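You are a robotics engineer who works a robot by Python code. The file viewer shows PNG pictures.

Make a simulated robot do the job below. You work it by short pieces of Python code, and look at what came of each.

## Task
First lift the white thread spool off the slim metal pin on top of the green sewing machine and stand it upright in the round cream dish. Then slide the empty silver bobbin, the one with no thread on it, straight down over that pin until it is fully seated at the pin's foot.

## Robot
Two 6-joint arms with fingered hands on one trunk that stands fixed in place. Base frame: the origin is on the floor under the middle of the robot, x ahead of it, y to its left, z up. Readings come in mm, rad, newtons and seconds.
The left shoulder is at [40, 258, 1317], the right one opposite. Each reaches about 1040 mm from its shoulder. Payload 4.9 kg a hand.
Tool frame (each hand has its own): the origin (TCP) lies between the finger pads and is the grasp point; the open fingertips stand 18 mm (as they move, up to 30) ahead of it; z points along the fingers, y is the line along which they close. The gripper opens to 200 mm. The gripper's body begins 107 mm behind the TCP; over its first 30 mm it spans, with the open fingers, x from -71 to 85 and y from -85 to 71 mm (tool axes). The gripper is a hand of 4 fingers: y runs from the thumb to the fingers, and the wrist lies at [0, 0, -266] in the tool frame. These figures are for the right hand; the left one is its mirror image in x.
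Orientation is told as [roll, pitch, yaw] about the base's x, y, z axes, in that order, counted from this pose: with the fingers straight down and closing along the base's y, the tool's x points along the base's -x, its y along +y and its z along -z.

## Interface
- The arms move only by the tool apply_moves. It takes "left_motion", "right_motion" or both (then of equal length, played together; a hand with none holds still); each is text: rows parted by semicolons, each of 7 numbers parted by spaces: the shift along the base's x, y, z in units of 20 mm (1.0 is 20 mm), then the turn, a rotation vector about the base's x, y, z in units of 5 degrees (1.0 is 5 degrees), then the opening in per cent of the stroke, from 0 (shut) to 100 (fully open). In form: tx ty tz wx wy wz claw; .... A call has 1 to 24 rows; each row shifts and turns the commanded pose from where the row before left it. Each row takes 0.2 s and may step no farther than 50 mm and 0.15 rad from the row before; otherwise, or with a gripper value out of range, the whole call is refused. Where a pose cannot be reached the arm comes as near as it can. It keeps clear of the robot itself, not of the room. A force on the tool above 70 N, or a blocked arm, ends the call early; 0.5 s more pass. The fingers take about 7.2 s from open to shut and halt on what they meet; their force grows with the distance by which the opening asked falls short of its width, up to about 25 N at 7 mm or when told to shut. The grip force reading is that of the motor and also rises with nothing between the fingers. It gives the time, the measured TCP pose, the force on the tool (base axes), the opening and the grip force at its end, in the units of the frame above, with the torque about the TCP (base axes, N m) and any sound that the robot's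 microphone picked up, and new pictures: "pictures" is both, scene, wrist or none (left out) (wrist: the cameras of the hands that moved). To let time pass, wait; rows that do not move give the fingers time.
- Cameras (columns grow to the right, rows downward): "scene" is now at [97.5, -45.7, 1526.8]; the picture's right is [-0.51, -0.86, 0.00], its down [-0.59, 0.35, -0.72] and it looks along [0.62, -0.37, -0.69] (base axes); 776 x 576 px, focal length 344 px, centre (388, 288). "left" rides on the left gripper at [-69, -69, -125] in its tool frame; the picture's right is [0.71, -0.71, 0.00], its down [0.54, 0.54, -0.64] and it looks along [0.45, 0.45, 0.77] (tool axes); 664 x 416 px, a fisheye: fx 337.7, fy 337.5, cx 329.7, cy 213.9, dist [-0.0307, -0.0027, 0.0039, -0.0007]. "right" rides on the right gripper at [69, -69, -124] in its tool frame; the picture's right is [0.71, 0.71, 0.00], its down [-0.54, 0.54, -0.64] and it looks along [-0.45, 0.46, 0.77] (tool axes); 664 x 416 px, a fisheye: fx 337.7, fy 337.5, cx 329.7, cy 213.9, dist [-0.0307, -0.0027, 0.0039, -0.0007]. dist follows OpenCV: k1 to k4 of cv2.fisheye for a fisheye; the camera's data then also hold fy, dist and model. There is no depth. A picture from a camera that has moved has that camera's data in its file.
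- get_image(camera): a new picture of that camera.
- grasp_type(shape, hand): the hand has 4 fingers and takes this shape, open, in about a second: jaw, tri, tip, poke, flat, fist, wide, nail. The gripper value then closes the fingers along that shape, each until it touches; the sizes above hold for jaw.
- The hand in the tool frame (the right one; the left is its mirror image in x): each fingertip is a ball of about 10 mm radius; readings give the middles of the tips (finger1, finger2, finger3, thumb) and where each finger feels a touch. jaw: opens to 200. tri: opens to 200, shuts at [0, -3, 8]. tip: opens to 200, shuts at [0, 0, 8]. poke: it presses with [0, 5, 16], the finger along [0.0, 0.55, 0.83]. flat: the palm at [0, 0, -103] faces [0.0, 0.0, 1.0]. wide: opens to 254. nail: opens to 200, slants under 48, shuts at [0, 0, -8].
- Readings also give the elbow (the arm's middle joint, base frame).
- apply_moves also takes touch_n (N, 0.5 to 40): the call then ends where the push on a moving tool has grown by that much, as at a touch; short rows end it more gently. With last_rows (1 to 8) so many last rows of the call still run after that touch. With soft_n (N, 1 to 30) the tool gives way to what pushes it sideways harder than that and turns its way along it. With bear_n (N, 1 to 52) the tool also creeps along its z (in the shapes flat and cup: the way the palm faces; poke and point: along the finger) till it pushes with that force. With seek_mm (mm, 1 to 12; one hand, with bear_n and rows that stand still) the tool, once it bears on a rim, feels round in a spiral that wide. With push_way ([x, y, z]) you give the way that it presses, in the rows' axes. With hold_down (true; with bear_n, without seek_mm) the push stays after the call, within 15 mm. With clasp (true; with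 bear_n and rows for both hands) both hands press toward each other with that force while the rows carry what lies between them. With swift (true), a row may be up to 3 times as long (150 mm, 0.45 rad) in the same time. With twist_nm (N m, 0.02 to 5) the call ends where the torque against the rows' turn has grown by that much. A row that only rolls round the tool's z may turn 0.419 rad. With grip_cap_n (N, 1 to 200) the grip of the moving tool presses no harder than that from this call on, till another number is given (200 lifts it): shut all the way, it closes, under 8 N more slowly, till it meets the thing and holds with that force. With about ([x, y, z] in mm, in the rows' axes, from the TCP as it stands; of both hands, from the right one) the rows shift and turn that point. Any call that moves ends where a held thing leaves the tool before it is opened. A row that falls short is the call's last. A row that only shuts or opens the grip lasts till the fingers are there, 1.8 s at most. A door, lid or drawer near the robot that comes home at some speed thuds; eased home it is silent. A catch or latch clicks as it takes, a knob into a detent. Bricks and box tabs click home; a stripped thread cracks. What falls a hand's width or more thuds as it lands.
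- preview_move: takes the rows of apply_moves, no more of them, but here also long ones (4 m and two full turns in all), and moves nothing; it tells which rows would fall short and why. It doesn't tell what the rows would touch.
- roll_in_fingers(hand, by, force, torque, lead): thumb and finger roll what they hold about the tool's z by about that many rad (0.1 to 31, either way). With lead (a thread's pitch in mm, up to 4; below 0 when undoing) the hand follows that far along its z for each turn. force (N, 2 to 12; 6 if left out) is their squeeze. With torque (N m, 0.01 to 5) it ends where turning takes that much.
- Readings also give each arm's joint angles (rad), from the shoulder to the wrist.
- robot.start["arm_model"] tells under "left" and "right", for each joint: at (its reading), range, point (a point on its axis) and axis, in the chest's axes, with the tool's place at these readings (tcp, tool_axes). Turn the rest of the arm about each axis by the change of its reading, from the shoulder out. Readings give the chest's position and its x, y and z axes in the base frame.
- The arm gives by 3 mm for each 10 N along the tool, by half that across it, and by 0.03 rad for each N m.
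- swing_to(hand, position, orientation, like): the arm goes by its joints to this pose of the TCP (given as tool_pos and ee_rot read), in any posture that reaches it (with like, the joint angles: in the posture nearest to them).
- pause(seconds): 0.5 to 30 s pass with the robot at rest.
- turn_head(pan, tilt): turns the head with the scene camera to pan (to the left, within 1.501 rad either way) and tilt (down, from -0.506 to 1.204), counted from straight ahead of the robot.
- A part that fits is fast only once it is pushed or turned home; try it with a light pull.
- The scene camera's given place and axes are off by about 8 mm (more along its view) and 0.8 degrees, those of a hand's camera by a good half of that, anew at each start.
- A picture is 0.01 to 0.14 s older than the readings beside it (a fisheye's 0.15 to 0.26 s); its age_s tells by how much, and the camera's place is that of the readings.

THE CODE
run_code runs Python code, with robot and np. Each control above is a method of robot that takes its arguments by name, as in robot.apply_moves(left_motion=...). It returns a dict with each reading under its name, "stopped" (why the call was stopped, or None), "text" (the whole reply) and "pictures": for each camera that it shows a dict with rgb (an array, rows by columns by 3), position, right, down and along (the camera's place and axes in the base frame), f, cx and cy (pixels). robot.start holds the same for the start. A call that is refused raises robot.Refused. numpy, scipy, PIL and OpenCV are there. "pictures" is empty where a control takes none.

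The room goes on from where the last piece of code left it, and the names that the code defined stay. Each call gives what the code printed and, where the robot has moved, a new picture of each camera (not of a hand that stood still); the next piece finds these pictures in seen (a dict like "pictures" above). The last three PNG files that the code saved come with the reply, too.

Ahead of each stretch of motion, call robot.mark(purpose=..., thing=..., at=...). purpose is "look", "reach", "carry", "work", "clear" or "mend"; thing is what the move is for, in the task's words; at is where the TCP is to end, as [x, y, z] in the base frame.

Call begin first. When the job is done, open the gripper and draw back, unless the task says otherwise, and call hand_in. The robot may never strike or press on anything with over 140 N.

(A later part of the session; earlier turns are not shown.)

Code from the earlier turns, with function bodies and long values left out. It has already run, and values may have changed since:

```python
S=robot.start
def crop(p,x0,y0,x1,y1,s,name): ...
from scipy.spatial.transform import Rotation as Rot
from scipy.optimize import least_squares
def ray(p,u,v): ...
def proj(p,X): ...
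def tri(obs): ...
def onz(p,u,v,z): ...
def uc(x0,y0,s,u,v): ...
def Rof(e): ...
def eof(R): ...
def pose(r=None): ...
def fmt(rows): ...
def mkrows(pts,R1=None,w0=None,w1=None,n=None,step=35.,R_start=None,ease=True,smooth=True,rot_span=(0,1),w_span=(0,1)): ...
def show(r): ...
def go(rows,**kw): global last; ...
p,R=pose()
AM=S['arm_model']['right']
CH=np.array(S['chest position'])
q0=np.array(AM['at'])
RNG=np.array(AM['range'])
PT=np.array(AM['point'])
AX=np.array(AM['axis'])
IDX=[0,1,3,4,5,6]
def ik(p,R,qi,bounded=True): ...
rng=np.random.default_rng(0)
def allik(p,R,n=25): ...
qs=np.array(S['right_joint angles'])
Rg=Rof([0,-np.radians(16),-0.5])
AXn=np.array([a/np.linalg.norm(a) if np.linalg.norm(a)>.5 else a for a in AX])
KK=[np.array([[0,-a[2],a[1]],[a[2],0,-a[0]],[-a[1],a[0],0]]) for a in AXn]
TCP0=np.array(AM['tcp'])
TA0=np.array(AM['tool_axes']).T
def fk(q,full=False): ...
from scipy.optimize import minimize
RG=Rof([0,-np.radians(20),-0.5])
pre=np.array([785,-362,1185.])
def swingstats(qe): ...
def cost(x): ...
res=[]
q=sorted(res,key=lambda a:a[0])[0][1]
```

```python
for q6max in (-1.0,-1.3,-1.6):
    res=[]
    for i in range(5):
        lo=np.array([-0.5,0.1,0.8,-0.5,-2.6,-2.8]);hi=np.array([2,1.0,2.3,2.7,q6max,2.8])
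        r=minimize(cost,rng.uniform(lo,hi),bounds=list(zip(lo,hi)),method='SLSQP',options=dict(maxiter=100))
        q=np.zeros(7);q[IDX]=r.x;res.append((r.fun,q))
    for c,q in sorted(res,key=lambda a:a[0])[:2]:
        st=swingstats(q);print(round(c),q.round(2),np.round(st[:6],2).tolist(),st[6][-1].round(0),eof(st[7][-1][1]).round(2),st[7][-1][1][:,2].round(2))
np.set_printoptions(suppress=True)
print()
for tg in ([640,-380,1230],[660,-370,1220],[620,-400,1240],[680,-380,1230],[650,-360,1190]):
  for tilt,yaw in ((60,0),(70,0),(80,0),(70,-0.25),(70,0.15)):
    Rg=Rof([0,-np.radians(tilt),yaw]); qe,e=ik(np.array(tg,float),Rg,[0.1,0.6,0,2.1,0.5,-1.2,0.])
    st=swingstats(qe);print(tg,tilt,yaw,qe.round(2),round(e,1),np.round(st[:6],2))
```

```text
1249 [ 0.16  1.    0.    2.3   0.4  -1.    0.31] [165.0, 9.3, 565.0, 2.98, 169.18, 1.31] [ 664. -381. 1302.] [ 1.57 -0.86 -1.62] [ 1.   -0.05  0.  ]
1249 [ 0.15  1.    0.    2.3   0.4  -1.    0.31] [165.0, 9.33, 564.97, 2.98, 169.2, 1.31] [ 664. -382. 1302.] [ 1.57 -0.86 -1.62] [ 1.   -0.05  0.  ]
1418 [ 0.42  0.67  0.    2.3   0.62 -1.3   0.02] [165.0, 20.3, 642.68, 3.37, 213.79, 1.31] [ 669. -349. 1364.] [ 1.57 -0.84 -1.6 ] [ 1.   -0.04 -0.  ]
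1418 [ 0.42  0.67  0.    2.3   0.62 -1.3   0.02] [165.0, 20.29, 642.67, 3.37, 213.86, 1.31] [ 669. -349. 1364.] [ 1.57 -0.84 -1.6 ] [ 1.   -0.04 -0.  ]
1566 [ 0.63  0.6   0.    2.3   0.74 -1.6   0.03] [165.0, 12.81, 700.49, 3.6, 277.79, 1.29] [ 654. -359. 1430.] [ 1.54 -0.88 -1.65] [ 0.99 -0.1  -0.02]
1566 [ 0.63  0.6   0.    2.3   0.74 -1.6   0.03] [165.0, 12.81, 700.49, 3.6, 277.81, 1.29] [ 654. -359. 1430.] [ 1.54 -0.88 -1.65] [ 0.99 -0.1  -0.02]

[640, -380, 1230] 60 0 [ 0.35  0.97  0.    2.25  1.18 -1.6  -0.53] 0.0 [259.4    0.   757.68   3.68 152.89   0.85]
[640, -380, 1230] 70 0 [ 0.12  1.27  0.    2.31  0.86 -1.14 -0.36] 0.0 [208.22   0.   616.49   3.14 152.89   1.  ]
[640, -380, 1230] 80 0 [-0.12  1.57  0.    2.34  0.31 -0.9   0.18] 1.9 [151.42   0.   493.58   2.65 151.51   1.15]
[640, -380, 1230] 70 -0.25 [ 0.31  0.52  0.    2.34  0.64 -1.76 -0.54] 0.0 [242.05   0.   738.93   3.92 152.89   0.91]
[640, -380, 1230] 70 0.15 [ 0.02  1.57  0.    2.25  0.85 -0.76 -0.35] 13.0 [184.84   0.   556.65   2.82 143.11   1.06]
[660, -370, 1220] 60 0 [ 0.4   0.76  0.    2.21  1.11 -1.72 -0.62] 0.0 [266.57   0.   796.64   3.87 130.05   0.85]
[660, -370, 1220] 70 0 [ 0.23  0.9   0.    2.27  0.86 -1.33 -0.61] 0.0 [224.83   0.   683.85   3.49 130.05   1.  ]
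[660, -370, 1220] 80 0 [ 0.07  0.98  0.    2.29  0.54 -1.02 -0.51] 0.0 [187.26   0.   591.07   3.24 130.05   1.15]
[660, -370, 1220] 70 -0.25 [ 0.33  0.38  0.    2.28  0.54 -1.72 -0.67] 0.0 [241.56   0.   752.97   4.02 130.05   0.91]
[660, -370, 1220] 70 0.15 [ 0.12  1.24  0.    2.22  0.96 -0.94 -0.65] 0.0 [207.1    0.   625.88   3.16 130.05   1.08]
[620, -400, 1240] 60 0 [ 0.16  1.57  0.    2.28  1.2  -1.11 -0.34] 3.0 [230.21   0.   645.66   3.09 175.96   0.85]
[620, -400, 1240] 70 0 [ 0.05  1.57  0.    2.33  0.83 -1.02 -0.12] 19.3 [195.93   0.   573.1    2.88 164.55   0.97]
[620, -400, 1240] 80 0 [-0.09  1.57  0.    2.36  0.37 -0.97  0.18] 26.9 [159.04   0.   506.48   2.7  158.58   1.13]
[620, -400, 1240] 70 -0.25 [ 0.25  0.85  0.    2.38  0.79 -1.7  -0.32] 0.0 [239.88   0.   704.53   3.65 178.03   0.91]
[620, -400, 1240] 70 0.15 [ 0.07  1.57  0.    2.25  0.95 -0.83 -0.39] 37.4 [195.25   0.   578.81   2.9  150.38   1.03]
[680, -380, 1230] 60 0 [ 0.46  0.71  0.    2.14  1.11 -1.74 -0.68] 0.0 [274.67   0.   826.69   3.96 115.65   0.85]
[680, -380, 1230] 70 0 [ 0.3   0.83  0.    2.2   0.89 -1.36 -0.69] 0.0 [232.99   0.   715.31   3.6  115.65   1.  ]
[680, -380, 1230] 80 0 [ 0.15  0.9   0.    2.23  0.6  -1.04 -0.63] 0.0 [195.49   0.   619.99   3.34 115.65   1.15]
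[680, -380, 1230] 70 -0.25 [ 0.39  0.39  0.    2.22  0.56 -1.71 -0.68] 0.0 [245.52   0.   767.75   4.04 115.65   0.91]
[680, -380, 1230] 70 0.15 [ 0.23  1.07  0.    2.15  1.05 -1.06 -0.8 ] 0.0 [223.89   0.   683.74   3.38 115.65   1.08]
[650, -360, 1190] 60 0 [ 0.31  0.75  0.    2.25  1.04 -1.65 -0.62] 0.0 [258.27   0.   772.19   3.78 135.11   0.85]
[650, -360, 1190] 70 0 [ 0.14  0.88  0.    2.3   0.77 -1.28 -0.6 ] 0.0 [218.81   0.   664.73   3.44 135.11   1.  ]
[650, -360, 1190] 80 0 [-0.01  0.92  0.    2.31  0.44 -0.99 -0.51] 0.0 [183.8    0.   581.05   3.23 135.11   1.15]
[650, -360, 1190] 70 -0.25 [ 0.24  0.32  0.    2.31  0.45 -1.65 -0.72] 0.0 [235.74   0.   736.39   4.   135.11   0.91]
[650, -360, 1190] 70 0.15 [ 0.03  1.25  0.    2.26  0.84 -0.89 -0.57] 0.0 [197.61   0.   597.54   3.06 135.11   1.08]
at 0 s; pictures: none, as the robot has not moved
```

```python
qv=np.array([0.04,0.95,0,2.27,0.25,-0.85,0.15])
st=swingstats(qv);print(np.round(st[:6],2),st[6][-1].round(0),eof(st[7][-1][1]).round(2),st[7][-1][1].round(2))
Rpre=Rof([0,-np.radians(30),-0.5]); ppre=np.array([760,-360,1205.])
qp,e=ik(ppre,Rpre,[1.0,0.3,0,1.2,1.04,-2.4,-0.07]);print(qp.round(2),e)
HP=np.array([[146,0,-15],[-146,0,-15],[0,110,8],[0,-110,8],[69,-69,-124]])
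for a,b in ((qs,qv),(qv,qp)):
    for u in np.linspace(0,1,9):
        x,Rx,J=fk(a+(b-a)*u,True); print(x.round(0),Rx[:,2].round(2),[tuple((x+Rx@h).round(0).astype(int).tolist()) for h in HP],J[3].round(0))
```

```text
[161.7    0.   542.22   2.95 135.76   1.29] [ 667. -377. 1251.] [ 1.58 -1.   -1.6 ] [[ 0.01  0.01  1.  ]
 [ 0.54  0.84 -0.01]
 [-0.84  0.54  0.01]]
[ 1.    0.09  0.    1.47  0.91 -2.63 -0.16] 2.809905274372237e-13
[ 405. -461. 1328.] [-0.  0. -1.] [(281, -385, 1344), (530, -538, 1343), (463, -367, 1321), (348, -555, 1320), (311, -484, 1453)] [  14. -534. 1569.]
[ 462. -401. 1287.] [ 0.17  0.28 -0.95] [(317, -380, 1283), (602, -429, 1320), (477, -294, 1313), (450, -502, 1247), (365, -489, 1375)] [  31. -573. 1520.]
[ 512. -331. 1280.] [ 0.33  0.55 -0.77] [(373, -343, 1233), (640, -336, 1351), (488, -235, 1329), (541, -418, 1219), (425, -459, 1313)] [  46. -602. 1465.]
[ 554. -277. 1304.] [ 0.47  0.74 -0.48] [(441, -286, 1211), (653, -291, 1411), (503, -198, 1360), (613, -345, 1240), (480, -415, 1278)] [  59. -621. 1406.]
[ 592. -256. 1341.] [ 0.61  0.78 -0.16] [(512, -238, 1219), (653, -297, 1468), (527, -185, 1395), (666, -315, 1285), (527, -380, 1268)] [  70. -630. 1343.]
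[ 625. -271. 1368.] [0.75 0.66 0.11] [(580, -221, 1238), (649, -340, 1495), (563, -196, 1419), (700, -335, 1318), (560, -368, 1262)] [  78. -628. 1280.]
[ 653. -309. 1365.] [0.87 0.43 0.23] [(634, -238, 1238), (646, -394, 1485), (606, -226, 1419), (714, -386, 1314), (576, -376, 1244)] [  82. -616. 1217.]
[ 669. -351. 1323.] [0.97 0.18 0.19] [(663, -272, 1200), (646, -436, 1441), (649, -261, 1383), (705, -439, 1266), (571, -391, 1206)] [  83. -593. 1157.]
[ 667. -377. 1251.] [ 1.   -0.01  0.01] [(654, -298, 1128), (650, -456, 1374), (676, -285, 1310), (675, -470, 1192), (544, -396, 1155)] [  82. -561. 1102.]
[ 667. -377. 1251.] [ 1.   -0.01  0.01] [(654, -298, 1128), (650, -456, 1374), (676, -285, 1310), (675, -470, 1192), (544, -396, 1155)] [  82. -561. 1102.]
[ 693. -444. 1242.] [ 0.97 -0.21 -0.08] [(686, -360, 1122), (670, -523, 1364), (725, -358, 1302), (677, -534, 1180), (561, -435, 1156)] [ 112. -536. 1077.]
[ 710. -490. 1222.] [ 0.92 -0.34 -0.2 ] [(702, -399, 1107), (690, -571, 1343), (761, -412, 1281), (673, -574, 1160), (571, -458, 1154)] [ 148. -508. 1060.]
[ 722. -512. 1199.] [ 0.84 -0.41 -0.35] [(706, -414, 1090), (713, -597, 1318), (788, -442, 1253), (670, -588, 1139), (579, -464, 1153)] [ 188. -476. 1052.]
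[ 733. -510. 1178.] [ 0.76 -0.41 -0.5 ] [(703, -407, 1077), (740, -600, 1294), (809, -444, 1223), (669, -582, 1125), (586, -456, 1158)] [ 230. -442. 1052.]
[ 743. -488. 1165.] [ 0.68 -0.38 -0.63] [(693, -384, 1074), (772, -581, 1275), (823, -421, 1199), (672, -561, 1121), (593, -439, 1172)] [ 271. -407. 1063.]
[ 751. -452. 1164.] [ 0.59 -0.32 -0.74] [(678, -353, 1084), (805, -542, 1267), (830, -378, 1185), (681, -531, 1132), (601, -415, 1196)] [ 309. -369. 1082.]
[ 757. -407. 1178.] [ 0.51 -0.27 -0.82] [(660, -321, 1108), (837, -486, 1272), (828, -324, 1185), (693, -496, 1158), (609, -389, 1232)] [ 343. -330. 1109.]
[ 760. -360. 1205.] [ 0.44 -0.24 -0.87] [(642, -296, 1145), (864, -417, 1291), (816, -265, 1198), (711, -458, 1198), (620, -362, 1278)] [ 371. -290. 1144.]
at 0 s; pictures: none, as the robot has not moved
```

```python
pv,Rv=fk(qv)
robot.mark(purpose='reach',thing='white thread spool',at=[798,-369,1118])
last=robot.grasp_type(shape='tip',hand='right'); show(last)
try:
    last=robot.swing_to(hand='right',position=[float(x) for x in pv.round(1)],orientation=[float(x) for x in eof(Rv).round(4)],like=[float(x) for x in qv]); show(last); print(last['text'])
except robot.Refused as ex: print('refused',ex)
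```

```text
stopped None
  clock 0.9
  right_tool_pos [405.4, -461.1, 1328.3]
  right_ee_rot [0.0, -0.001, -0.55]
  right_contact_force [-0.1, -0.1, 0.1]
  right_torque [0.02, 0.01, 0.01]
  right_width 199.9
  right_grasp_force 0.2
  right_fingertips [[144.6, -0.3, -11.0], [0.4, 109.4, 8.5], [-143.9, -0.3, -10.8], [0.2, -110.4, 8.5]]
  right_joint angles [0.234, 2.306, 0.0, 1.902, -1.426, 1.922, 1.744]
stopped None
  clock 6.9
  right_tool_pos [667.4, -378.4, 1251.1]
  right_ee_rot [1.585, -0.999, -1.597]
  right_contact_force [0.1, 1.5, 0.7]
  right_torque [-0.04, -0.03, 0.02]
  right_width 199.6
  right_grasp_force 0.1
  right_fingertips [[146.5, -0.1, -13.4], [0.4, 109.4, 8.5], [-145.8, -0.6, -11.7], [0.2, -110.4, 8.5]]
  right_joint angles [-0.41, 2.189, 0.0, 2.271, -0.075, -1.171, 1.777]
clock: 6.9
left_tool_pos: [327.8, 363.6, 1327.2]
left_ee_rot: [0.0, -0.001, 0.001]
left_contact_force: [-0.7, -0.4, -1.0]
left_torque: [0.02, 0.0, -0.01]
left_width: 200.2
left_grasp_force: 0.0
left_shape: jaw
left_fingertips: [[-110.1, 0.0, 7.9], [-0.2, 110.1, 7.8], [110.5, 0.3, 8.6], [-0.4, -110.6, 9.0]]
left_joint angles: [0.422, 2.475, 0.0, 2.185, -1.164, 1.801, -1.768]
left_elbow: [-49.7, 488.8, 1598.3]
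right_tool_pos: [667.4, -378.4, 1251.1]
right_ee_rot: [1.585, -0.999, -1.597]
right_contact_force: [0.1, 1.5, 0.7]
right_torque: [-0.04, -0.03, 0.02]
right_width: 199.6
right_grasp_force: 0.1
right_shape: tip
right_fingertips: [[146.5, -0.1, -13.4], [0.4, 109.4, 8.5], [-145.8, -0.6, -11.7], [0.2, -110.4, 8.5]]
right_joint angles: [-0.41, 2.189, 0.0, 2.271, -0.075, -1.171, 1.777]
right_elbow: [156.0, -563.9, 1500.5]
chest position: [0.3, 0.4, 1317.6]
chest axes: [[1.0, 0.0, 0.0], [0.0, 1.0, 0.0001], [0.0, -0.0001, 1.0]]
head pan, tilt: [-0.534, 0.761]
at 7 s; pictures: scene, right
```

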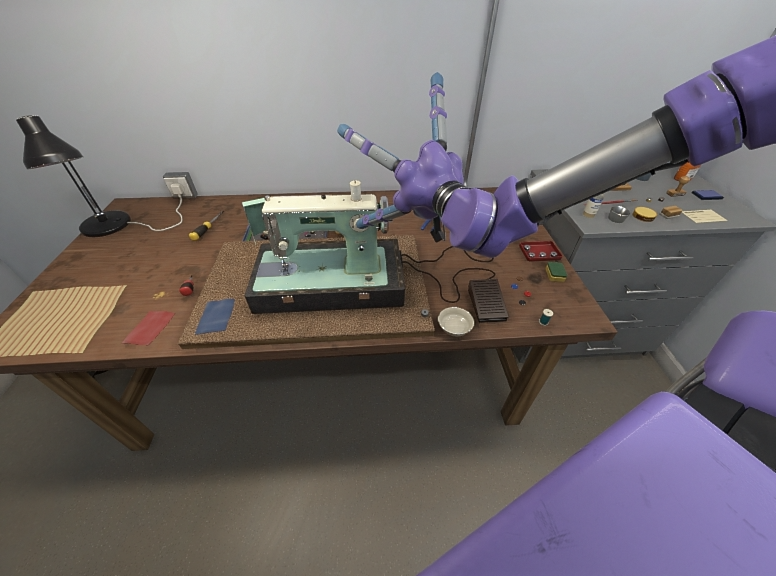

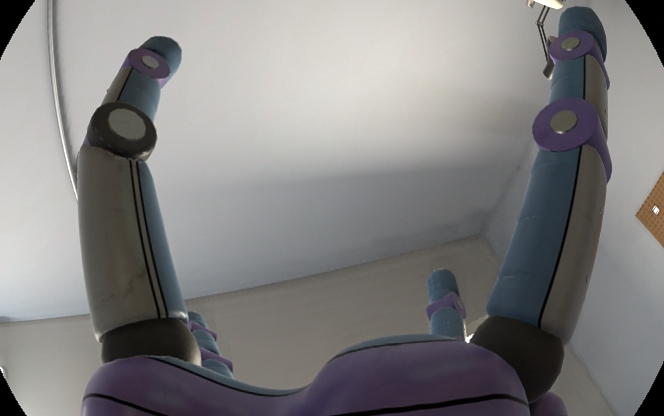

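```python
qs=np.array(last['right_joint angles']); print(fk(qs)[0])
cands=[]
for tg in ([760,-360,1205],[750,-350,1230],[770,-360,1240],[740,-340,1250],[780,-360,1260],[760,-350,1280]):
  for tilt,yaw in ((25,-0.5),(30,-0.5),(38,-0.5),(30,-0.3)):
    Rg=Rof([0,-np.radians(tilt),yaw]); qe,e=ik(np.array(tg,float),Rg,[1.0,0.3,0,1.2,1.04,-2.4,-0.07])
    if e>.5: continue
    st=swingstats(qe)
    Hs=np.array([f[0]+HP@f[1].T for f in st[7]]).reshape(-1,3)
    # distance to spool axis segment, and to machine body (half space model)
    dz=np.maximum(Hs[:,2]-1150,0); ds=np.sqrt((Hs[:,0]-798)**2+(Hs[:,1]+369)**2+dz**2).min()
    nf=np.array([0.853,-0.522]); df=np.maximum(-((Hs[:,:2]-[798,-369])@nf)-75,0); dm=np.hypot(df,np.maximum(Hs[:,2]-1110,0)).min()
    print(tg,tilt,yaw,qe.round(2),np.round(st[:4],1),'spool',round(ds),'mach',round(dm))
```

```text
[ 667.26604197 -376.14206794 1252.03011266]
[760, -360, 1205] 25 -0.5 [ 1.06  0.1   0.    1.38  1.07 -2.77 -0.03] [ 423.9   55.9 1071.     3.3] spool 38 mach 0
[760, -360, 1205] 30 -0.5 [ 1.    0.09  0.    1.47  0.91 -2.63 -0.16] [ 402.4   47.5 1012.8    3.1] spool 39 mach 0
[760, -360, 1205] 38 -0.5 [ 0.91  0.06  0.    1.6   0.67 -2.42 -0.34] [368.   35.5 922.    2.8] spool 40 mach 0
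[760, -360, 1205] 30 -0.3 [ 0.98  0.15  0.    1.51  1.05 -2.61 -0.31] [392.8  46.3 985.6   3.1] spool 22 mach 0
[750, -350, 1230] 30 -0.5 [ 1.03  0.07  0.    1.49  1.01 -2.78 -0.04] [ 400.4   59.5 1015.1    3.2] spool 44 mach 0
[750, -350, 1230] 38 -0.5 [ 0.94  0.04  0.    1.62  0.72 -2.53 -0.28] [367.2  45.7 924.    2.9] spool 51 mach 0
[750, -350, 1230] 30 -0.3 [ 1.01  0.13  0.    1.53  1.16 -2.76 -0.19] [390.7  58.  987.8   3.2] spool 39 mach 0
[770, -360, 1240] 25 -0.5 [ 1.15  0.1   0.    1.3   1.09 -2.8  -0.01] [ 442.3   69.  1117.9    3.4] spool 63 mach 0
[770, -360, 1240] 30 -0.5 [ 1.09  0.08  0.    1.4   0.93 -2.67 -0.14] [ 420.8   60.4 1057.4    3.2] spool 66 mach 0
[770, -360, 1240] 38 -0.5 [ 1.    0.06  0.    1.53  0.69 -2.46 -0.32] [386.3  47.8 963.7   2.9] spool 70 mach 0
[770, -360, 1240] 30 -0.3 [ 1.07  0.14  0.    1.43  1.07 -2.65 -0.29] [ 411.2   59.  1030.2    3.2] spool 53 mach 0
[740, -340, 1250] 38 -0.5 [ 0.97  0.01  0.    1.64  0.77 -2.63 -0.21] [365.6  54.8 926.7   2.9] spool 64 mach 0
[780, -360, 1260] 25 -0.5 [ 1.21  0.09  0.    1.23  1.05 -2.76 -0.04] [ 457.8   70.7 1158.4    3.5] spool 83 mach 0
[780, -360, 1260] 30 -0.5 [ 1.15  0.08  0.    1.33  0.9  -2.65 -0.16] [ 435.7   59.9 1095.5    3.3] spool 85 mach 0
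[780, -360, 1260] 38 -0.5 [ 1.06  0.05  0.    1.47  0.69 -2.46 -0.32] [400.8  47.3 999.1   3. ] spool 89 mach 0
[780, -360, 1260] 30 -0.3 [ 1.13  0.13  0.    1.37  1.05 -2.63 -0.31] [ 426.1   58.4 1068.2    3.3] spool 73 mach 0
[760, -350, 1280] 38 -0.5 [ 1.07  0.03  0.    1.53  0.77 -2.61 -0.23] [391.6  35.7 980.3   3. ] spool 95 mach 2
[760, -350, 1280] 30 -0.3 [ 1.14  0.12  0.    1.43  1.23 -2.85 -0.12] [ 414.4   54.9 1048.1    3.4] spool 81 mach 2
at 7 s; pictures: none, as the robot has not moved
```

```python
nf=np.array([0.853,-0.522])
def clear(F,HP=HP):
    Hs=np.array([f[0]+HP@f[1].T for f in F]).reshape(-1,3)
    dz=np.maximum(Hs[:,2]-1150,0); ds=np.sqrt((Hs[:,0]-798)**2+(Hs[:,1]+369)**2+dz**2).min()
    df=np.maximum(-((Hs[:,:2]-[798,-369])@nf)-75,0); dm=np.hypot(df,np.maximum(Hs[:,2]-1110,0)).min()
    return ds,dm
print('now',clear([fk(qs)]))
def cost2(x):
    q=np.zeros(7);q[IDX]=x
    dev,sink,L,A,L2,A2,X,F=swingstats(q); ds,dm=clear(F)
    return L+1.3*L2+120*(A+1.5*A2)+5*max(0,dev-130)+5*max(0,sink-20)+10*max(0,100-ds)+10*max(0,60-dm)
res=[]
for i in range(6):
    lo=np.array([-0.5,0.0,0.8,-0.5,-2.6,-2.8]);hi=np.array([2,0.5,2.38,2.7,-0.8,2.8])
    r=minimize(cost2,rng.uniform(lo,hi),bounds=list(zip(lo,hi)),method='SLSQP',options=dict(maxiter=120))
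    q=np.zeros(7);q[IDX]=r.x;res.append((r.fun,q))
res.sort(key=lambda a:a[0])
for c,q in res[:3]:
    st=swingstats(q);print(round(c),q.round(2),np.round(st[:6],2).tolist(),st[6][-1].round(0),eof(st[7][-1][1]).round(2),st[7][-1][1][:,2].round(2),clear(st[7]))
for f in swingstats(res[0][1])[7]: print(f[0].round(0),f[1][:,2].round(2),f[1][:,1].round(2))
for tg in ([660,-370,1250],[680,-370,1250],[660,-390,1250]):
  for tilt,yaw in ((70,-0.25),(80,-0.25),(60,-0.3),(70,-0.35)):
    Rg=Rof([0,-np.radians(tilt),yaw]); qe,e=ik(np.array(tg,float),Rg,[0.3,0.4,0,2.2,0.6,-1.6,-0.5])
    st=swingstats(qe);print(tg,tilt,yaw,qe.round(2),round(e,1),np.round(st[:4],1),np.round(clear(st[7])))
```

```text
now (np.float64(160.9293004191137), np.float64(82.70356754740101))
620 [-0.03  0.5   0.    2.32 -0.2  -0.87 -0.08] [55.55, 13.18, 133.76, 0.28, 153.88, 1.4] [ 640. -378. 1233.] [ 1.88 -1.09 -2.08] [ 0.96 -0.22  0.14] (np.float64(149.83321868656913), np.float64(59.99909412403173))
635 [-0.02  0.5   0.    2.36 -0.16 -0.97  0.07] [51.8, 13.99, 128.81, 0.28, 167.65, 1.42] [ 629. -382. 1244.] [ 1.78 -0.95 -2.01] [ 0.96 -0.26  0.12] (np.float64(152.36751236796874), np.float64(60.000001944961696))
676 [ 0.02  0.5   0.    2.27 -0.42 -0.8   0.38] [40.72, 0.0, 108.33, 0.43, 170.64, 1.63] [ 646. -401. 1275.] [ 1.97 -0.74 -2.14] [ 0.92 -0.28  0.29] (np.float64(125.40559441474215), np.float64(60.00017531337378))
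[ 667. -376. 1252.] [ 1.   -0.01  0.01] [0.01 0.84 0.54]
[ 662. -395. 1250.] [ 1.   -0.05  0.02] [0.03 0.85 0.53]
[ 656. -411. 1247.] [ 1.   -0.08  0.03] [0.06 0.86 0.51]
[ 651. -422. 1242.] [ 0.99 -0.11  0.04] [0.08 0.86 0.5 ]
[ 646. -429. 1237.] [ 0.99 -0.13  0.04] [0.09 0.86 0.5 ]
[ 642. -433. 1232.] [ 0.99 -0.15  0.05] [0.11 0.87 0.49]
[ 639. -433. 1227.] [ 0.98 -0.17  0.06] [0.12 0.87 0.48]
[ 638. -429. 1223.] [ 0.98 -0.18  0.07] [0.13 0.87 0.47]
[ 637. -423. 1221.] [ 0.98 -0.19  0.08] [0.13 0.88 0.47]
[ 637. -414. 1220.] [ 0.98 -0.2   0.09] [0.13 0.88 0.46]
[ 637. -404. 1222.] [ 0.97 -0.21  0.11] [0.14 0.88 0.45]
[ 638. -391. 1226.] [ 0.97 -0.21  0.13] [0.14 0.88 0.45]
[ 640. -378. 1233.] [ 0.96 -0.22  0.14] [0.14 0.89 0.44]
[660, -370, 1250] 70 -0.25 [ 0.41  0.37  0.    2.28  0.6  -1.82 -0.65] 0.0 [168.5  12.9 376.5   1.4] [132.  21.]
[660, -370, 1250] 80 -0.25 [ 0.27  0.38  0.    2.32  0.36 -1.48 -0.73] 0.0 [127.1  12.8 280.9   1. ] [136.  20.]
[660, -370, 1250] 60 -0.3 [ 0.56  0.27  0.    2.2   0.76 -2.19 -0.53] 0.0 [218.7  17.9 497.    1.8] [128.  25.]
[660, -370, 1250] 70 -0.35 [ 0.43  0.19  0.    2.27  0.4  -1.86 -0.72] 0.0 [178.2  12.5 399.7   1.4] [130.  20.]
[680, -370, 1250] 70 -0.25 [ 0.44  0.33  0.    2.22  0.56 -1.79 -0.7 ] 0.0 [179.3  14.3 406.8   1.4] [126.  14.]
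[680, -370, 1250] 80 -0.25 [ 0.31  0.33  0.    2.26  0.33 -1.45 -0.79] 0.0 [138.2  14.  311.4   1. ] [131.   9.]
[680, -370, 1250] 60 -0.3 [ 0.59  0.24  0.    2.14  0.7  -2.14 -0.58] 0.0 [228.5  18.9 525.3   1.9] [117.  12.]
[680, -370, 1250] 70 -0.35 [ 0.47  0.16  0.    2.21  0.36 -1.82 -0.75] 0.0 [188.1  13.7 428.3   1.5] [122.   7.]
[660, -390, 1250] 70 -0.25 [ 0.39  0.52  0.    2.27  0.68 -1.78 -0.57] 0.0 [153.    8.1 352.3   1.3] [131.  24.]
[660, -390, 1250] 80 -0.25 [ 0.25  0.55  0.    2.31  0.42 -1.46 -0.62] 0.0 [111.5   7.8 257.5   1. ] [136.  22.]
[660, -390, 1250] 60 -0.3 [ 0.55  0.4   0.    2.2   0.85 -2.15 -0.47] 0.0 [205.   13.3 476.2   1.8] [128.  25.]
[660, -390, 1250] 70 -0.35 [ 0.42  0.33  0.    2.26  0.5  -1.86 -0.63] 0.0 [165.6   8.2 382.6   1.4] [130.  20.]
at 7 s; pictures: none, as the robot has not moved
```

```python
def cost3(x):
    q=np.zeros(7);q[IDX]=x
    dev,sink,L,A,L2,A2,X,F=swingstats(q); ds,dm=clear(F)
    return L+1.5*L2+120*(A+3*A2)+5*max(0,dev-100)+5*max(0,sink-15)+10*max(0,100-ds)+10*max(0,45-dm)
res=[]
for i in range(8):
    lo=np.array([-0.5,0.0,0.8,-0.5,-2.6,-2.8]);hi=np.array([2,0.48,2.3,2.7,-1.0,2.8])
    r=minimize(cost3,np.clip(np.array([.2,.45,2.28,.2,-1.3,-.2])+rng.normal(0,.15,6),lo,hi),bounds=list(zip(lo,hi)),method='SLSQP',options=dict(maxiter=120))
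    q=np.zeros(7);q[IDX]=r.x;res.append((r.fun,q))
res.sort(key=lambda a:a[0])
for c,q in res[:4]:
    st=swingstats(q);print(round(c),q.round(2),np.round(st[:6],2).tolist(),st[6][-1].round(0),eof(st[7][-1][1]).round(2),st[7][-1][1][:,2].round(2),np.round(clear(st[7])))
qv2=res[0][1]
for f in swingstats(qv2)[7]: print(f[0].round(0),f[1][:,2].round(2),(f[0]+f[1]@HP[0]).round(0))
pv,Rv=fk(qv2)
for q in allik(pv,Rv,40):
    st=swingstats(q);print('option',q.round(2),np.round(st[:4],1),np.round(clear(st[7])))
```

```text
875 [ 0.03  0.48  0.    2.29 -0.   -1.   -0.18] [76.31, 5.95, 180.22, 0.29, 133.78, 1.28] [ 655. -382. 1210.] [ 1.61 -1.11 -1.84] [ 0.97 -0.23  0.02] [146.  45.]
875 [ 0.03  0.48  0.    2.29 -0.01 -1.   -0.18] [76.11, 5.81, 180.12, 0.29, 133.75, 1.28] [ 655. -383. 1210.] [ 1.61 -1.11 -1.84] [ 0.97 -0.23  0.02] [146.  45.]
875 [ 0.02  0.48  0.    2.29 -0.   -1.   -0.21] [77.01, 5.62, 181.8, 0.31, 133.37, 1.27] [ 655. -382. 1208.] [ 1.6  -1.14 -1.83] [ 0.97 -0.23  0.01] [146.  45.]
876 [ 0.03  0.48  0.    2.29  0.02 -1.   -0.21] [79.91, 6.72, 185.12, 0.31, 131.52, 1.27] [ 657. -379. 1210.] [ 1.59 -1.13 -1.81] [ 0.98 -0.22  0.01] [146.  45.]
[ 667. -376. 1252.] [ 1.   -0.01  0.01] [ 654. -297. 1129.]
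[ 662. -400. 1253.] [ 1.   -0.06  0.02] [ 655. -323. 1129.]
[ 657. -421. 1251.] [ 0.99 -0.11  0.03] [ 654. -345. 1125.]
[ 652. -436. 1247.] [ 0.99 -0.15  0.04] [ 652. -363. 1120.]
[ 647. -448. 1240.] [ 0.98 -0.19  0.04] [ 650. -376. 1112.]
[ 644. -454. 1233.] [ 0.98 -0.22  0.03] [ 648. -383. 1104.]
[ 641. -456. 1225.] [ 0.97 -0.24  0.03] [ 647. -386. 1096.]
[ 641. -453. 1217.] [ 0.97 -0.25  0.02] [ 646. -384. 1088.]
[ 641. -446. 1211.] [ 0.97 -0.26  0.01] [ 646. -378. 1081.]
[ 643. -435. 1206.] [ 0.97 -0.26  0.01] [ 647. -367. 1076.]
[ 647. -420. 1204.] [ 0.97 -0.26  0.01] [ 650. -353. 1074.]
[ 651. -402. 1206.] [ 0.97 -0.25  0.01] [ 653. -336. 1075.]
[ 655. -382. 1210.] [ 0.97 -0.23  0.02] [ 658. -317. 1079.]
option [ 0.03  0.48  0.    2.29 -0.   -1.   -0.18] [ 76.3   6.  180.2   0.3] [146.  45.]
option [0.03 0.48 0.   2.29 2.6  1.   2.43] [171.  112.2 734.    6.2] [125.  12.]
at 7 s; pictures: none, as the robot has not moved
```

```python
qv2=np.array([0.07,0.48,0,2.29,0.0,-1.02,-0.15]); st=swingstats(qv2); print(np.round(st[:4],1),clear(st[7]))
pv,Rv=fk(qv2); print(pv)
robot.mark(purpose='reach',thing='white thread spool',at=[798,-369,1118])
try:
    last=robot.swing_to(hand='right',position=[float(x) for x in pv.round(1)],orientation=[float(x) for x in eof(Rv).round(4)],like=[float(x) for x in qv2]); show(last)
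except robot.Refused as ex: print('refused',ex)
```

```text
[ 74.8   9.4 174.3   0.3] (np.float64(139.5485056081733), np.float64(40.233625597656776))
[ 658.9750111  -385.11852197 1234.48332862]
refused it found no way there; nothing moved
at 7 s; pictures: scene
```

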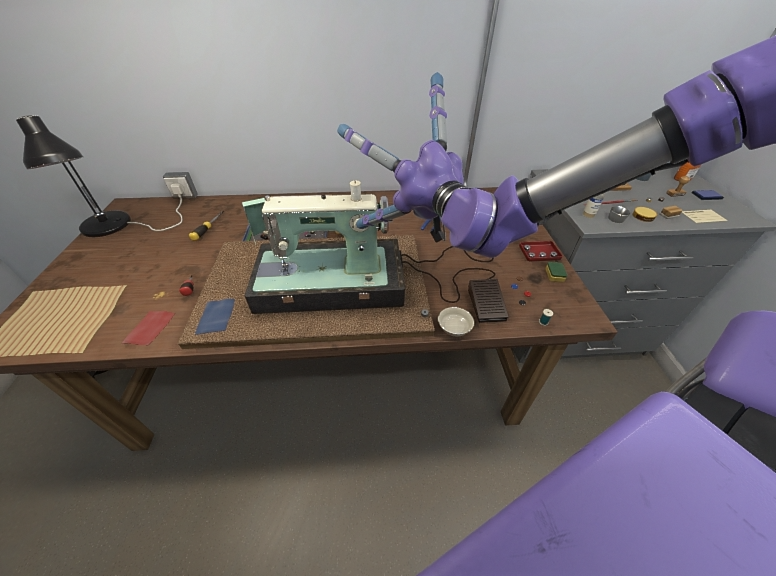

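```python
def poserows(poses,w=100,start=None):
    p,R=start or pose(); rows=[]
    for i,(a,B) in enumerate(poses):
        wi=w[i] if hasattr(w,'__len__') else w
        rows.append([*((np.array(a)-p)/20),*(np.degrees(Rot.from_matrix(B@R.T).as_rotvec())/5),wi]); p,R=np.array(a,float),B
    return rows
def prev(poses): return robot.preview_move(right_motion=fmt(poserows(poses)))
r=prev([(pv,Rv)]); print(r)
print('joint-linear by rows:',prev([fk(qs+(qv2-qs)*u) for u in np.linspace(0,1,13)[1:]])['text'])
Rpre=Rof([0,-np.radians(30),-0.5]); ppre=np.array([760,-360,1205.])
print('on to pre:',prev([fk(qs+(qv2-qs)*u) for u in np.linspace(0,1,13)[1:]]+[(ppre,Rpre)])['text'])
print('direct:',prev([(ppre,Rpre)])['text'])
```

```text
{'stopped': None, 'text': 'right hand would fall short: row 1 (row 1: joint 2 at its end (1 is at the shoulder); short by 4.0 mm and 0.052 rad; another posture of the arm reaches the last pose)\nright fingertips at the last pose, as now bent (base frame): [[669.0, -316.0, 1105.0], [688.0, -292.0, 1286.0], [624.0, -446.0, 1363.0], [645.0, -481.0, 1183.0]]', 'right hand would fall short': 'row 1 (row 1: joint 2 at its end (1 is at the shoulder); short by 4.0 mm and 0.052 rad; another posture of the arm reaches the last pose)', 'right fingertips at the last pose, as now bent (base frame)': [[669.0, -316.0, 1105.0], [688.0, -292.0, 1286.0], [624.0, -446.0, 1363.0], [645.0, -481.0, 1183.0]], 'pictures': {}}
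joint-linear by rows: right hand would fall short: row 12 (row 12: joint 2 at its end (1 is at the shoulder); short by 17.0 mm and 0.017 rad; another posture of the arm reaches the last pose)
right fingertips at the last pose, as now bent (base frame): [[669.0, -316.0, 1105.0], [688.0, -292.0, 1286.0], [624.0, -445.0, 1363.0], [645.0, -481.0, 1184.0]]
on to pre: right hand would fall short: row 12, 13 (row 12: joint 2 at its end (1 is at the shoulder); short by 17.0 mm and 0.017 rad; another posture of the arm reaches the last pose)
right fingertips at the last pose, as now bent (base frame): [[643.0, -295.0, 1143.0], [816.0, -265.0, 1198.0], [865.0, -416.0, 1289.0], [711.0, -457.0, 1198.0]]
direct: right hand would fall short: row 1 (row 1: joint 2 at its end (1 is at the shoulder); short by 72.0 mm and 0.768 rad; another posture of the arm reaches the last pose)
right fingertips at the last pose, as now bent (base frame): [[643.0, -295.0, 1143.0], [816.0, -265.0, 1198.0], [865.0, -416.0, 1289.0], [711.0, -457.0, 1198.0]]
at 7 s; pictures: scene
```

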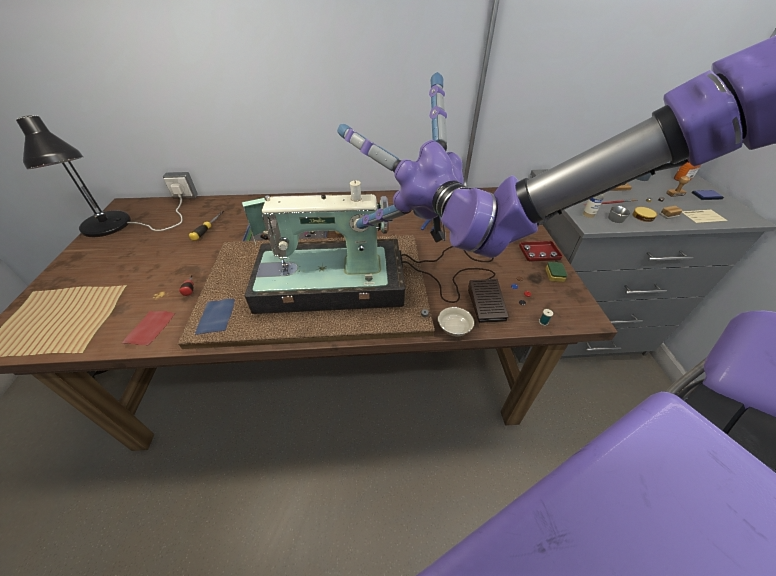

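```python
import time
p,R=pose()
def test(poses,tag):
    r=prev(poses); print(tag,'->',r['text'].split('\n')[0][:200])
q_=qs.copy()
for dy in (-25,-32,-40,-55):
  for dz in (-30,-60):
    for roll in (0,0.25):
        Rr=Rot.from_rotvec([roll,0,0]).as_matrix()
        poses=[(p+[0,dy,0],R),(p+[0,dy,dz],Rr@R),(p+[0,0,dz*1.3],Rr@R),(p+[0,70,dz*1.3],Rr@R)]
        test(poses,(dy,dz,roll))
```

```text
(-25, -30, 0) -> right hand would fall short: row 4 (row 4: joint 2 at its end (1 is at the shoulder); short by 35.0 mm and 0.0 rad; another posture of the arm reaches the last pose)
(-25, -30, 0.25) -> right hand would fall short: row 4 (row 4: joint 2 at its end (1 is at the shoulder); short by 36.0 mm and 0.0 rad; another posture of the arm reaches the last pose)
(-25, -60, 0) -> right hand would fall short: row 4 (row 4: joint 2 at its end (1 is at the shoulder); short by 42.0 mm and 0.0 rad; another posture of the arm reaches the last pose)
(-25, -60, 0.25) -> right hand would fall short: row 4 (row 4: joint 2 at its end (1 is at the shoulder); short by 42.0 mm and 0.0 rad; another posture of the arm reaches the last pose)
(-32, -30, 0) -> right hand would fall short: row 4 (row 4: joint 2 at its end (1 is at the shoulder); short by 35.0 mm and 0.0 rad; another posture of the arm reaches the last pose)
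(-32, -30, 0.25) -> right hand would fall short: row 4 (row 4: joint 2 at its end (1 is at the shoulder); short by 36.0 mm and 0.0 rad; another posture of the arm reaches the last pose)
(-32, -60, 0) -> right hand would fall short: row 4 (row 4: joint 2 at its end (1 is at the shoulder); short by 42.0 mm and 0.0 rad; another posture of the arm reaches the last pose)
(-32, -60, 0.25) -> right hand would fall short: row 4 (row 4: joint 2 at its end (1 is at the shoulder); short by 43.0 mm and 0.0 rad; another posture of the arm reaches the last pose)
(-40, -30, 0) -> right hand would fall short: row 4 (row 4: joint 2 at its end (1 is at the shoulder); short by 34.0 mm and 0.0 rad; another posture of the arm reaches the last pose)
(-40, -30, 0.25) -> right hand would fall short: row 4 (row 4: joint 2 at its end (1 is at the shoulder); short by 36.0 mm and 0.0 rad; another posture of the arm reaches the last pose)
(-40, -60, 0) -> right hand would fall short: row 4 (row 4: joint 2 at its end (1 is at the shoulder); short by 43.0 mm and 0.0 rad; another posture of the arm reaches the last pose)
(-40, -60, 0.25) -> right hand would fall short: row 4 (row 4: joint 2 at its end (1 is at the shoulder); short by 43.0 mm and 0.0 rad; another posture of the arm reaches the last pose)
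(-55, -30, 0) -> right hand would fall short: row 1, 2 (row 1: the arm can't take that pose from this posture; short by 14.0 mm and 0.0 rad; another posture of the arm reaches the last pose)
(-55, -30, 0.25) -> right hand would fall short: row 1, 2 (row 1: the arm can't take that pose from this posture; short by 14.0 mm and 0.0 rad; another posture of the arm reaches the last pose)
(-55, -60, 0) -> right hand would fall short: row 1, 2 (row 1: the arm can't take that pose from this posture; short by 14.0 mm and 0.0 rad; another posture of the arm reaches the last pose)
(-55, -60, 0.25) -> right hand would fall short: row 1, 2 (row 1: the arm can't take that pose from this posture; short by 14.0 mm and 0.0 rad; another posture of the arm reaches the last pose)
at 7 s; pictures: scene
```

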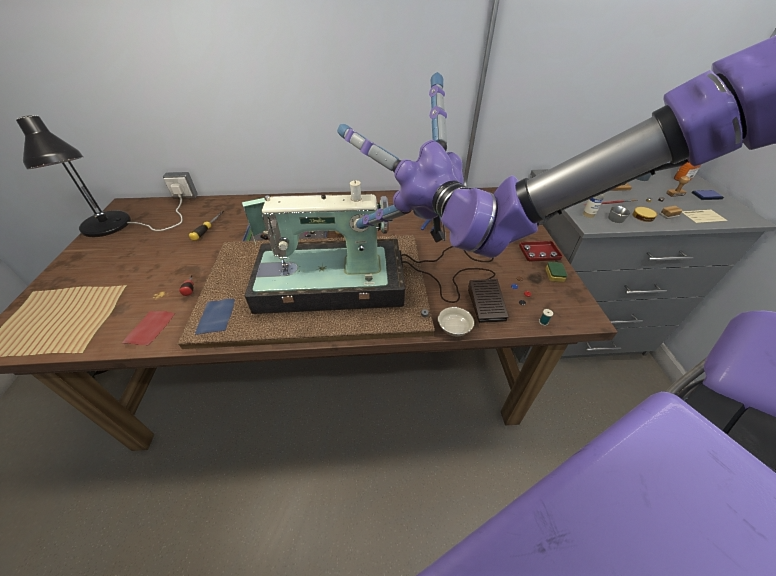

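```python
t0=time.time()
for dy in (-45,-55,-70,-100):
  for dz in (-100,-40,40,100):
    for roll in (-0.4,0,0.4):
        Rr=Rot.from_rotvec([roll,0,0]).as_matrix()
        poses=[(p+[0,dy,0],R),(p+[0,dy,dz],Rr@R),(p+[0,0,dz*1.5],Rr@R),(p+[0,100,dz*1.5],Rr@R)]
        r=prev(poses);print((dy,dz,roll),r['text'].split('\n')[0][:130])
print(time.time()-t0)
```

```text
(-45, -100, -0.4) right hand would fall short: row 1 (row 1: the arm can't take that pose from this posture; short by 4.0 mm and 0.0 rad; another po
(-45, -100, 0) right hand would fall short: row 1 (row 1: the arm can't take that pose from this posture; short by 4.0 mm and 0.0 rad; another po
(-45, -100, 0.4) right hand would fall short: row 1 (row 1: the arm can't take that pose from this posture; short by 4.0 mm and 0.0 rad; another po
(-45, -40, -0.4) right hand would fall short: row 1 (row 1: the arm can't take that pose from this posture; short by 4.0 mm and 0.0 rad; another po
(-45, -40, 0) right hand would fall short: row 1 (row 1: the arm can't take that pose from this posture; short by 4.0 mm and 0.0 rad; another po
(-45, -40, 0.4) right hand would fall short: row 1 (row 1: the arm can't take that pose from this posture; short by 4.0 mm and 0.0 rad; another po
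(-45, 40, -0.4) right hand would fall short: row 1, 2 (row 1: the arm can't take that pose from this posture; short by 4.0 mm and 0.0 rad; another
(-45, 40, 0) right hand would fall short: row 1, 2 (row 1: the arm can't take that pose from this posture; short by 4.0 mm and 0.0 rad; another
(-45, 40, 0.4) right hand would fall short: row 1, 2 (row 1: the arm can't take that pose from this posture; short by 4.0 mm and 0.0 rad; another
(-45, 100, -0.4) right hand would fall short: row 1, 2, 4 (row 1: the arm can't take that pose from this posture; short by 4.0 mm and 0.0 rad; anot
(-45, 100, 0) right hand would fall short: row 1, 2 (row 1: the arm can't take that pose from this posture; short by 4.0 mm and 0.0 rad; another
(-45, 100, 0.4) right hand would fall short: row 1, 2, 4 (row 1: the arm can't take that pose from this posture; short by 4.0 mm and 0.0 rad; anot
(-55, -100, -0.4) right hand would fall short: row 1, 2 (row 1: the arm can't take that pose from this posture; short by 14.0 mm and 0.0 rad; anothe
(-55, -100, 0) right hand would fall short: row 1 (row 1: the arm can't take that pose from this posture; short by 14.0 mm and 0.0 rad; another p
(-55, -100, 0.4) right hand would fall short: row 1, 2 (row 1: the arm can't take that pose from this posture; short by 14.0 mm and 0.0 rad; anothe
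(-55, -40, -0.4) right hand would fall short: row 1, 2 (row 1: the arm can't take that pose from this posture; short by 14.0 mm and 0.0 rad; anothe
(-55, -40, 0) right hand would fall short: row 1 (row 1: the arm can't take that pose from this posture; short by 14.0 mm and 0.0 rad; another p
(-55, -40, 0.4) right hand would fall short: row 1, 2 (row 1: the arm can't take that pose from this posture; short by 14.0 mm and 0.0 rad; anothe
(-55, 40, -0.4) right hand would fall short: row 1, 2 (row 1: the arm can't take that pose from this posture; short by 14.0 mm and 0.0 rad; anothe
(-55, 40, 0) right hand would fall short: row 1, 2 (row 1: the arm can't take that pose from this posture; short by 14.0 mm and 0.0 rad; anothe
(-55, 40, 0.4) right hand would fall short: row 1, 2 (row 1: the arm can't take that pose from this posture; short by 14.0 mm and 0.0 rad; anothe
(-55, 100, -0.4) right hand would fall short: row 1, 2 (row 1: the arm can't take that pose from this posture; short by 14.0 mm and 0.0 rad; anothe
(-55, 100, 0) right hand would fall short: row 1, 2 (row 1: the arm can't take that pose from this posture; short by 14.0 mm and 0.0 rad; anothe
(-55, 100, 0.4) right hand would fall short: row 1, 2 (row 1: the arm can't take that pose from this posture; short by 14.0 mm and 0.0 rad; anothe
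(-70, -100, -0.4) right hand would fall short: row 1, 2 (row 1: the arm can't take that pose from this posture; short by 29.0 mm and 0.0 rad; anothe
(-70, -100, 0) right hand would fall short: row 1, 2 (row 1: the arm can't take that pose from this posture; short by 29.0 mm and 0.0 rad; anothe
(-70, -100, 0.4) right hand would fall short: row 1, 2 (row 1: the arm can't take that pose from this posture; short by 29.0 mm and 0.0 rad; anothe
(-70, -40, -0.4) right hand would fall short: row 1, 2 (row 1: the arm can't take that pose from this posture; short by 29.0 mm and 0.0 rad; anothe
(-70, -40, 0) right hand would fall short: row 1, 2 (row 1: the arm can't take that pose from this posture; short by 29.0 mm and 0.0 rad; anothe
(-70, -40, 0.4) right hand would fall short: row 1, 2 (row 1: the arm can't take that pose from this posture; short by 29.0 mm and 0.0 rad; anothe
(-70, 40, -0.4) right hand would fall short: row 1, 2 (row 1: the arm can't take that pose from this posture; short by 29.0 mm and 0.0 rad; anothe
(-70, 40, 0) right hand would fall short: row 1, 2, 3 (row 1: the arm can't take that pose from this posture; short by 29.0 mm and 0.0 rad; ano
(-70, 40, 0.4) right hand would fall short: row 1, 2 (row 1: the arm can't take that pose from this posture; short by 29.0 mm and 0.0 rad; anothe
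(-70, 100, -0.4) right hand would fall short: row 1, 2, 3 (row 1: the arm can't take that pose from this posture; short by 29.0 mm and 0.0 rad; ano
(-70, 100, 0) right hand would fall short: row 1, 2, 3 (row 1: the arm can't take that pose from this posture; short by 29.0 mm and 0.0 rad; ano
(-70, 100, 0.4) right hand would fall short: row 1, 2, 3 (row 1: the arm can't take that pose from this posture; short by 29.0 mm and 0.0 rad; ano
(-100, -100, -0.4) right hand would fall short: row 1, 2 (row 1: the arm can't take that pose from this posture; short by 59.0 mm and 0.0 rad; anothe
(-100, -100, 0) right hand would fall short: row 1, 2 (row 1: the arm can't take that pose from this posture; short by 59.0 mm and 0.0 rad; anothe
(-100, -100, 0.4) right hand would fall short: row 1, 2 (row 1: the arm can't take that pose from this posture; short by 59.0 mm and 0.0 rad; anothe
(-100, -40, -0.4) right hand would fall short: row 1, 2, 3 (row 1: the arm can't take that pose from this posture; short by 59.0 mm and 0.0 rad; ano
(-100, -40, 0) right hand would fall short: row 1, 2, 3 (row 1: the arm can't take that pose from this posture; short by 59.0 mm and 0.0 rad; ano
(-100, -40, 0.4) right hand would fall short: row 1, 2 (row 1: the arm can't take that pose from this posture; short by 59.0 mm and 0.0 rad; anothe
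(-100, 40, -0.4) right hand would fall short: row 1, 2, 3 (row 1: the arm can't take that pose from this posture; short by 59.0 mm and 0.0 rad; ano
(-100, 40, 0) right hand would fall short: row 1, 2, 3 (row 1: the arm can't take that pose from this posture; short by 59.0 mm and 0.0 rad; ano
(-100, 40, 0.4) right hand would fall short: row 1, 2, 3 (row 1: the arm can't take that pose from this posture; short by 59.0 mm and 0.0 rad; ano
(-100, 100, -0.4) right hand would fall short: row 1, 2, 3 (row 1: the arm can't take that pose from this posture; short by 59.0 mm and 0.0 rad; ano
(-100, 100, 0) right hand would fall short: row 1, 2, 3 (row 1: the arm can't take that pose from this posture; short by 59.0 mm and 0.0 rad; ano
(-100, 100, 0.4) right hand would fall short: row 1, 2, 3 (row 1: the arm can't take that pose from this posture; short by 59.0 mm and 0.0 rad; ano
10.134374380111694
at 7 s; pictures: scene
```

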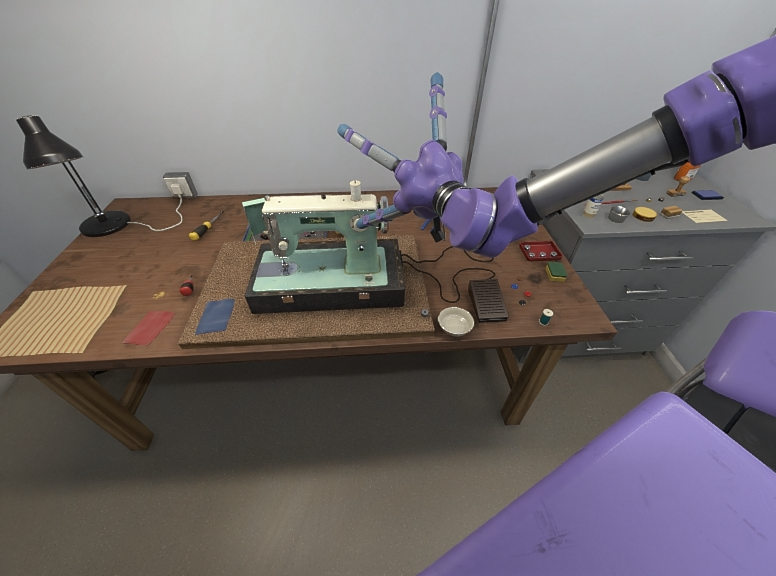

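```python
def rowposes(rows,start=None):
    p,R=start or pose(); out=[]
    for r in rows:
        p=p+np.array(r[:3])*20; R=Rot.from_rotvec(np.radians(np.array(r[3:6])*5)).as_matrix()@R; out.append((p,R))
    return out
def simq(rows,q=None,start=None,verbose=True):
    q=np.array(last['right_joint angles']) if q is None else np.array(q,float)
    for a,B in rowposes(rows,start):
        q,e=ik(a,B,q)
        if verbose: print(a.round(0),B[:,2].round(2),q.round(2),round(e,1),np.round(clear([(a,B)])))
    return q
p,R=pose()
rowsA=[[0,-0.7,0,0,0,0,35],[0,-1.3,-0.1,0,0,0,35],[0,-0.6,-0.25,0,0,0,35],[0,-0.1,-0.35,0,0,0,35],[0.1,0.4,-0.25,0,0,0,35],[0.3,0.8,0,0,0,0,35]]
pa,Ra=rowposes(rowsA)[-1]
Rpre=Rof([0,-np.radians(27),-0.5]); ppre=np.array([762,-362,1205.])
rowsB=mkrows([pa,pa+[25,15,0],ppre+[-25,-5,15],ppre],R1=Rpre,R_start=Ra,w1=70,n=16)
simq(rowsB,q=[0,1.0,0,2.27,0.3,-0.85,0.2],start=(pa,Ra))
print(robot.preview_move(right_motion=fmt(rowsA+rowsB))['text'])
print([np.round(clear([f])) for f in rowposes(rowsA)])
```

```text
[ 678. -407. 1232.] [ 1.   -0.02 -0.02] [-0.01  1.09  0.    2.21  0.2  -0.76  0.28] 0.0 [142.  63.]
[ 681. -405. 1232.] [ 1.   -0.02 -0.07] [ 0.04  1.04  0.    2.21  0.34 -0.83  0.15] 0.0 [145.  63.]
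[ 686. -402. 1232.] [ 0.99 -0.03 -0.13] [ 0.11  0.97  0.    2.2   0.5  -0.94  0.  ] 0.0 [147.  64.]
[ 691. -399. 1231.] [ 0.98 -0.04 -0.2 ] [ 0.2   0.88  0.    2.19  0.64 -1.1  -0.12] 0.0 [151.  65.]
[ 697. -395. 1230.] [ 0.96 -0.05 -0.28] [ 0.29  0.76  0.    2.16  0.75 -1.29 -0.21] 0.0 [155.  66.]
[ 704. -390. 1228.] [ 0.93 -0.06 -0.37] [ 0.39  0.65  0.    2.13  0.83 -1.51 -0.26] 0.0 [156.  68.]
[ 711. -386. 1226.] [ 0.89 -0.08 -0.45] [ 0.49  0.53  0.    2.07  0.89 -1.73 -0.29] 0.0 [148.  70.]
[ 719. -382. 1224.] [ 0.84 -0.1  -0.54] [ 0.59  0.43  0.    2.01  0.92 -1.93 -0.29] 0.0 [141.  72.]
[ 726. -377. 1222.] [ 0.78 -0.12 -0.62] [ 0.68  0.34  0.    1.94  0.94 -2.11 -0.27] 0.0 [135.  75.]
[ 733. -373. 1219.] [ 0.71 -0.14 -0.69] [ 0.75  0.27  0.    1.85  0.95 -2.26 -0.25] 0.0 [129.  77.]
[ 740. -370. 1216.] [ 0.65 -0.16 -0.75] [ 0.82  0.22  0.    1.76  0.96 -2.39 -0.22] 0.0 [125.  80.]
[ 746. -367. 1213.] [ 0.58 -0.17 -0.8 ] [ 0.89  0.17  0.    1.67  0.97 -2.49 -0.18] 0.0 [121.  82.]
[ 752. -365. 1211.] [ 0.52 -0.19 -0.83] [ 0.94  0.14  0.    1.59  0.98 -2.57 -0.15] 0.0 [118.  84.]
[ 756. -363. 1208.] [ 0.46 -0.2  -0.86] [ 0.98  0.12  0.    1.51  0.99 -2.63 -0.13] 0.0 [116.  86.]
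[ 760. -362. 1206.] [ 0.42 -0.21 -0.88] [ 1.02  0.11  0.    1.45  0.99 -2.67 -0.11] 0.0 [115.  87.]
[ 762. -362. 1205.] [ 0.4  -0.22 -0.89] [ 1.04  0.1   0.    1.41  0.99 -2.7  -0.1 ] 0.0 [114.  88.]
right hand would fall short: row 3 (row 3: the arm can't take that pose from this posture; short by 12.0 mm and 0.0 rad; another posture of the arm reaches the last pose)
right fingertips at the last pose, as now bent (base frame): [[642.0, -296.0, 1151.0], [817.0, -267.0, 1198.0], [871.0, -420.0, 1283.0], [713.0, -459.0, 1198.0]]
[array([154.,  79.]), array([147.,  65.]), array([145.,  58.]), array([144.,  56.]), array([144.,  58.]), array([141.,  61.])]
at 7 s; pictures: scene
```

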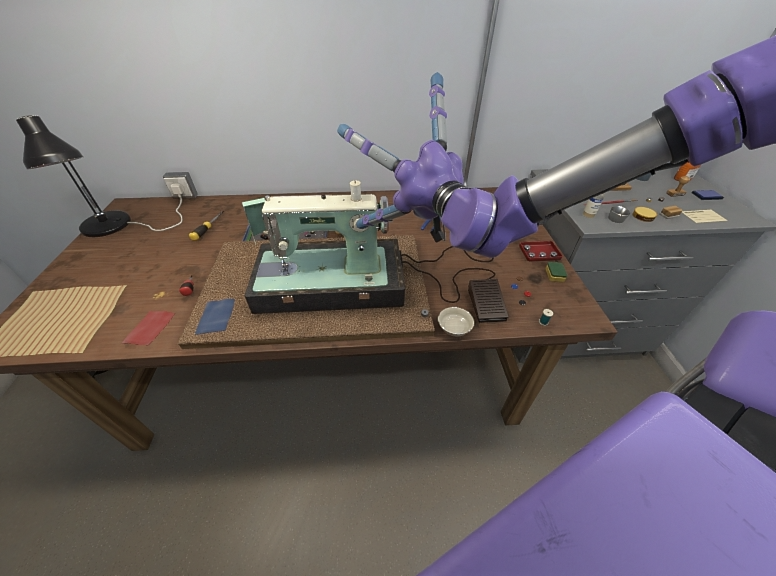

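```python
robot.mark(purpose='reach',thing='white thread spool',at=[798,-369,1118])
r=go(rowsA)
if r['right_joint angles'][1]<1.4 and not r['stopped']:
    pa,Ra=pose()
    rowsB=mkrows([pa,pa+[25,15,0],ppre+[-25,-5,15],ppre],R1=Rpre,w1=70,n=16)
    t=robot.preview_move(right_motion=fmt(rowsB))['text'];print(t)
    if 'fall short' not in t: r=go(rowsB)
```

```text
stopped None
  clock 8.6
  right_tool_pos [666.9, -417.3, 1247.8]
  right_ee_rot [1.58, -1.001, -1.593]
  right_contact_force [0.0, 0.0, 1.1]
  right_torque [0.01, -0.01, 0.02]
  right_width 110.9
  right_grasp_force 0.0
  right_fingertips [[146.5, -0.1, -13.4], [0.7, 59.1, 9.0], [-145.8, -0.6, -11.7], [-0.2, -71.2, 8.8]]
  right_joint angles [-0.215, 1.627, 0.0, 2.227, -0.122, -0.829, 1.107]
  right hand out of reach, approached as far as the arm can row 3 (row 3: the arm can't take that pose from this posture; short by 12.0 mm and 0.0 rad)
  right joints allow a turn about the tool's z of [2.094, -4.189]
at 9 s; pictures: scene, right
```

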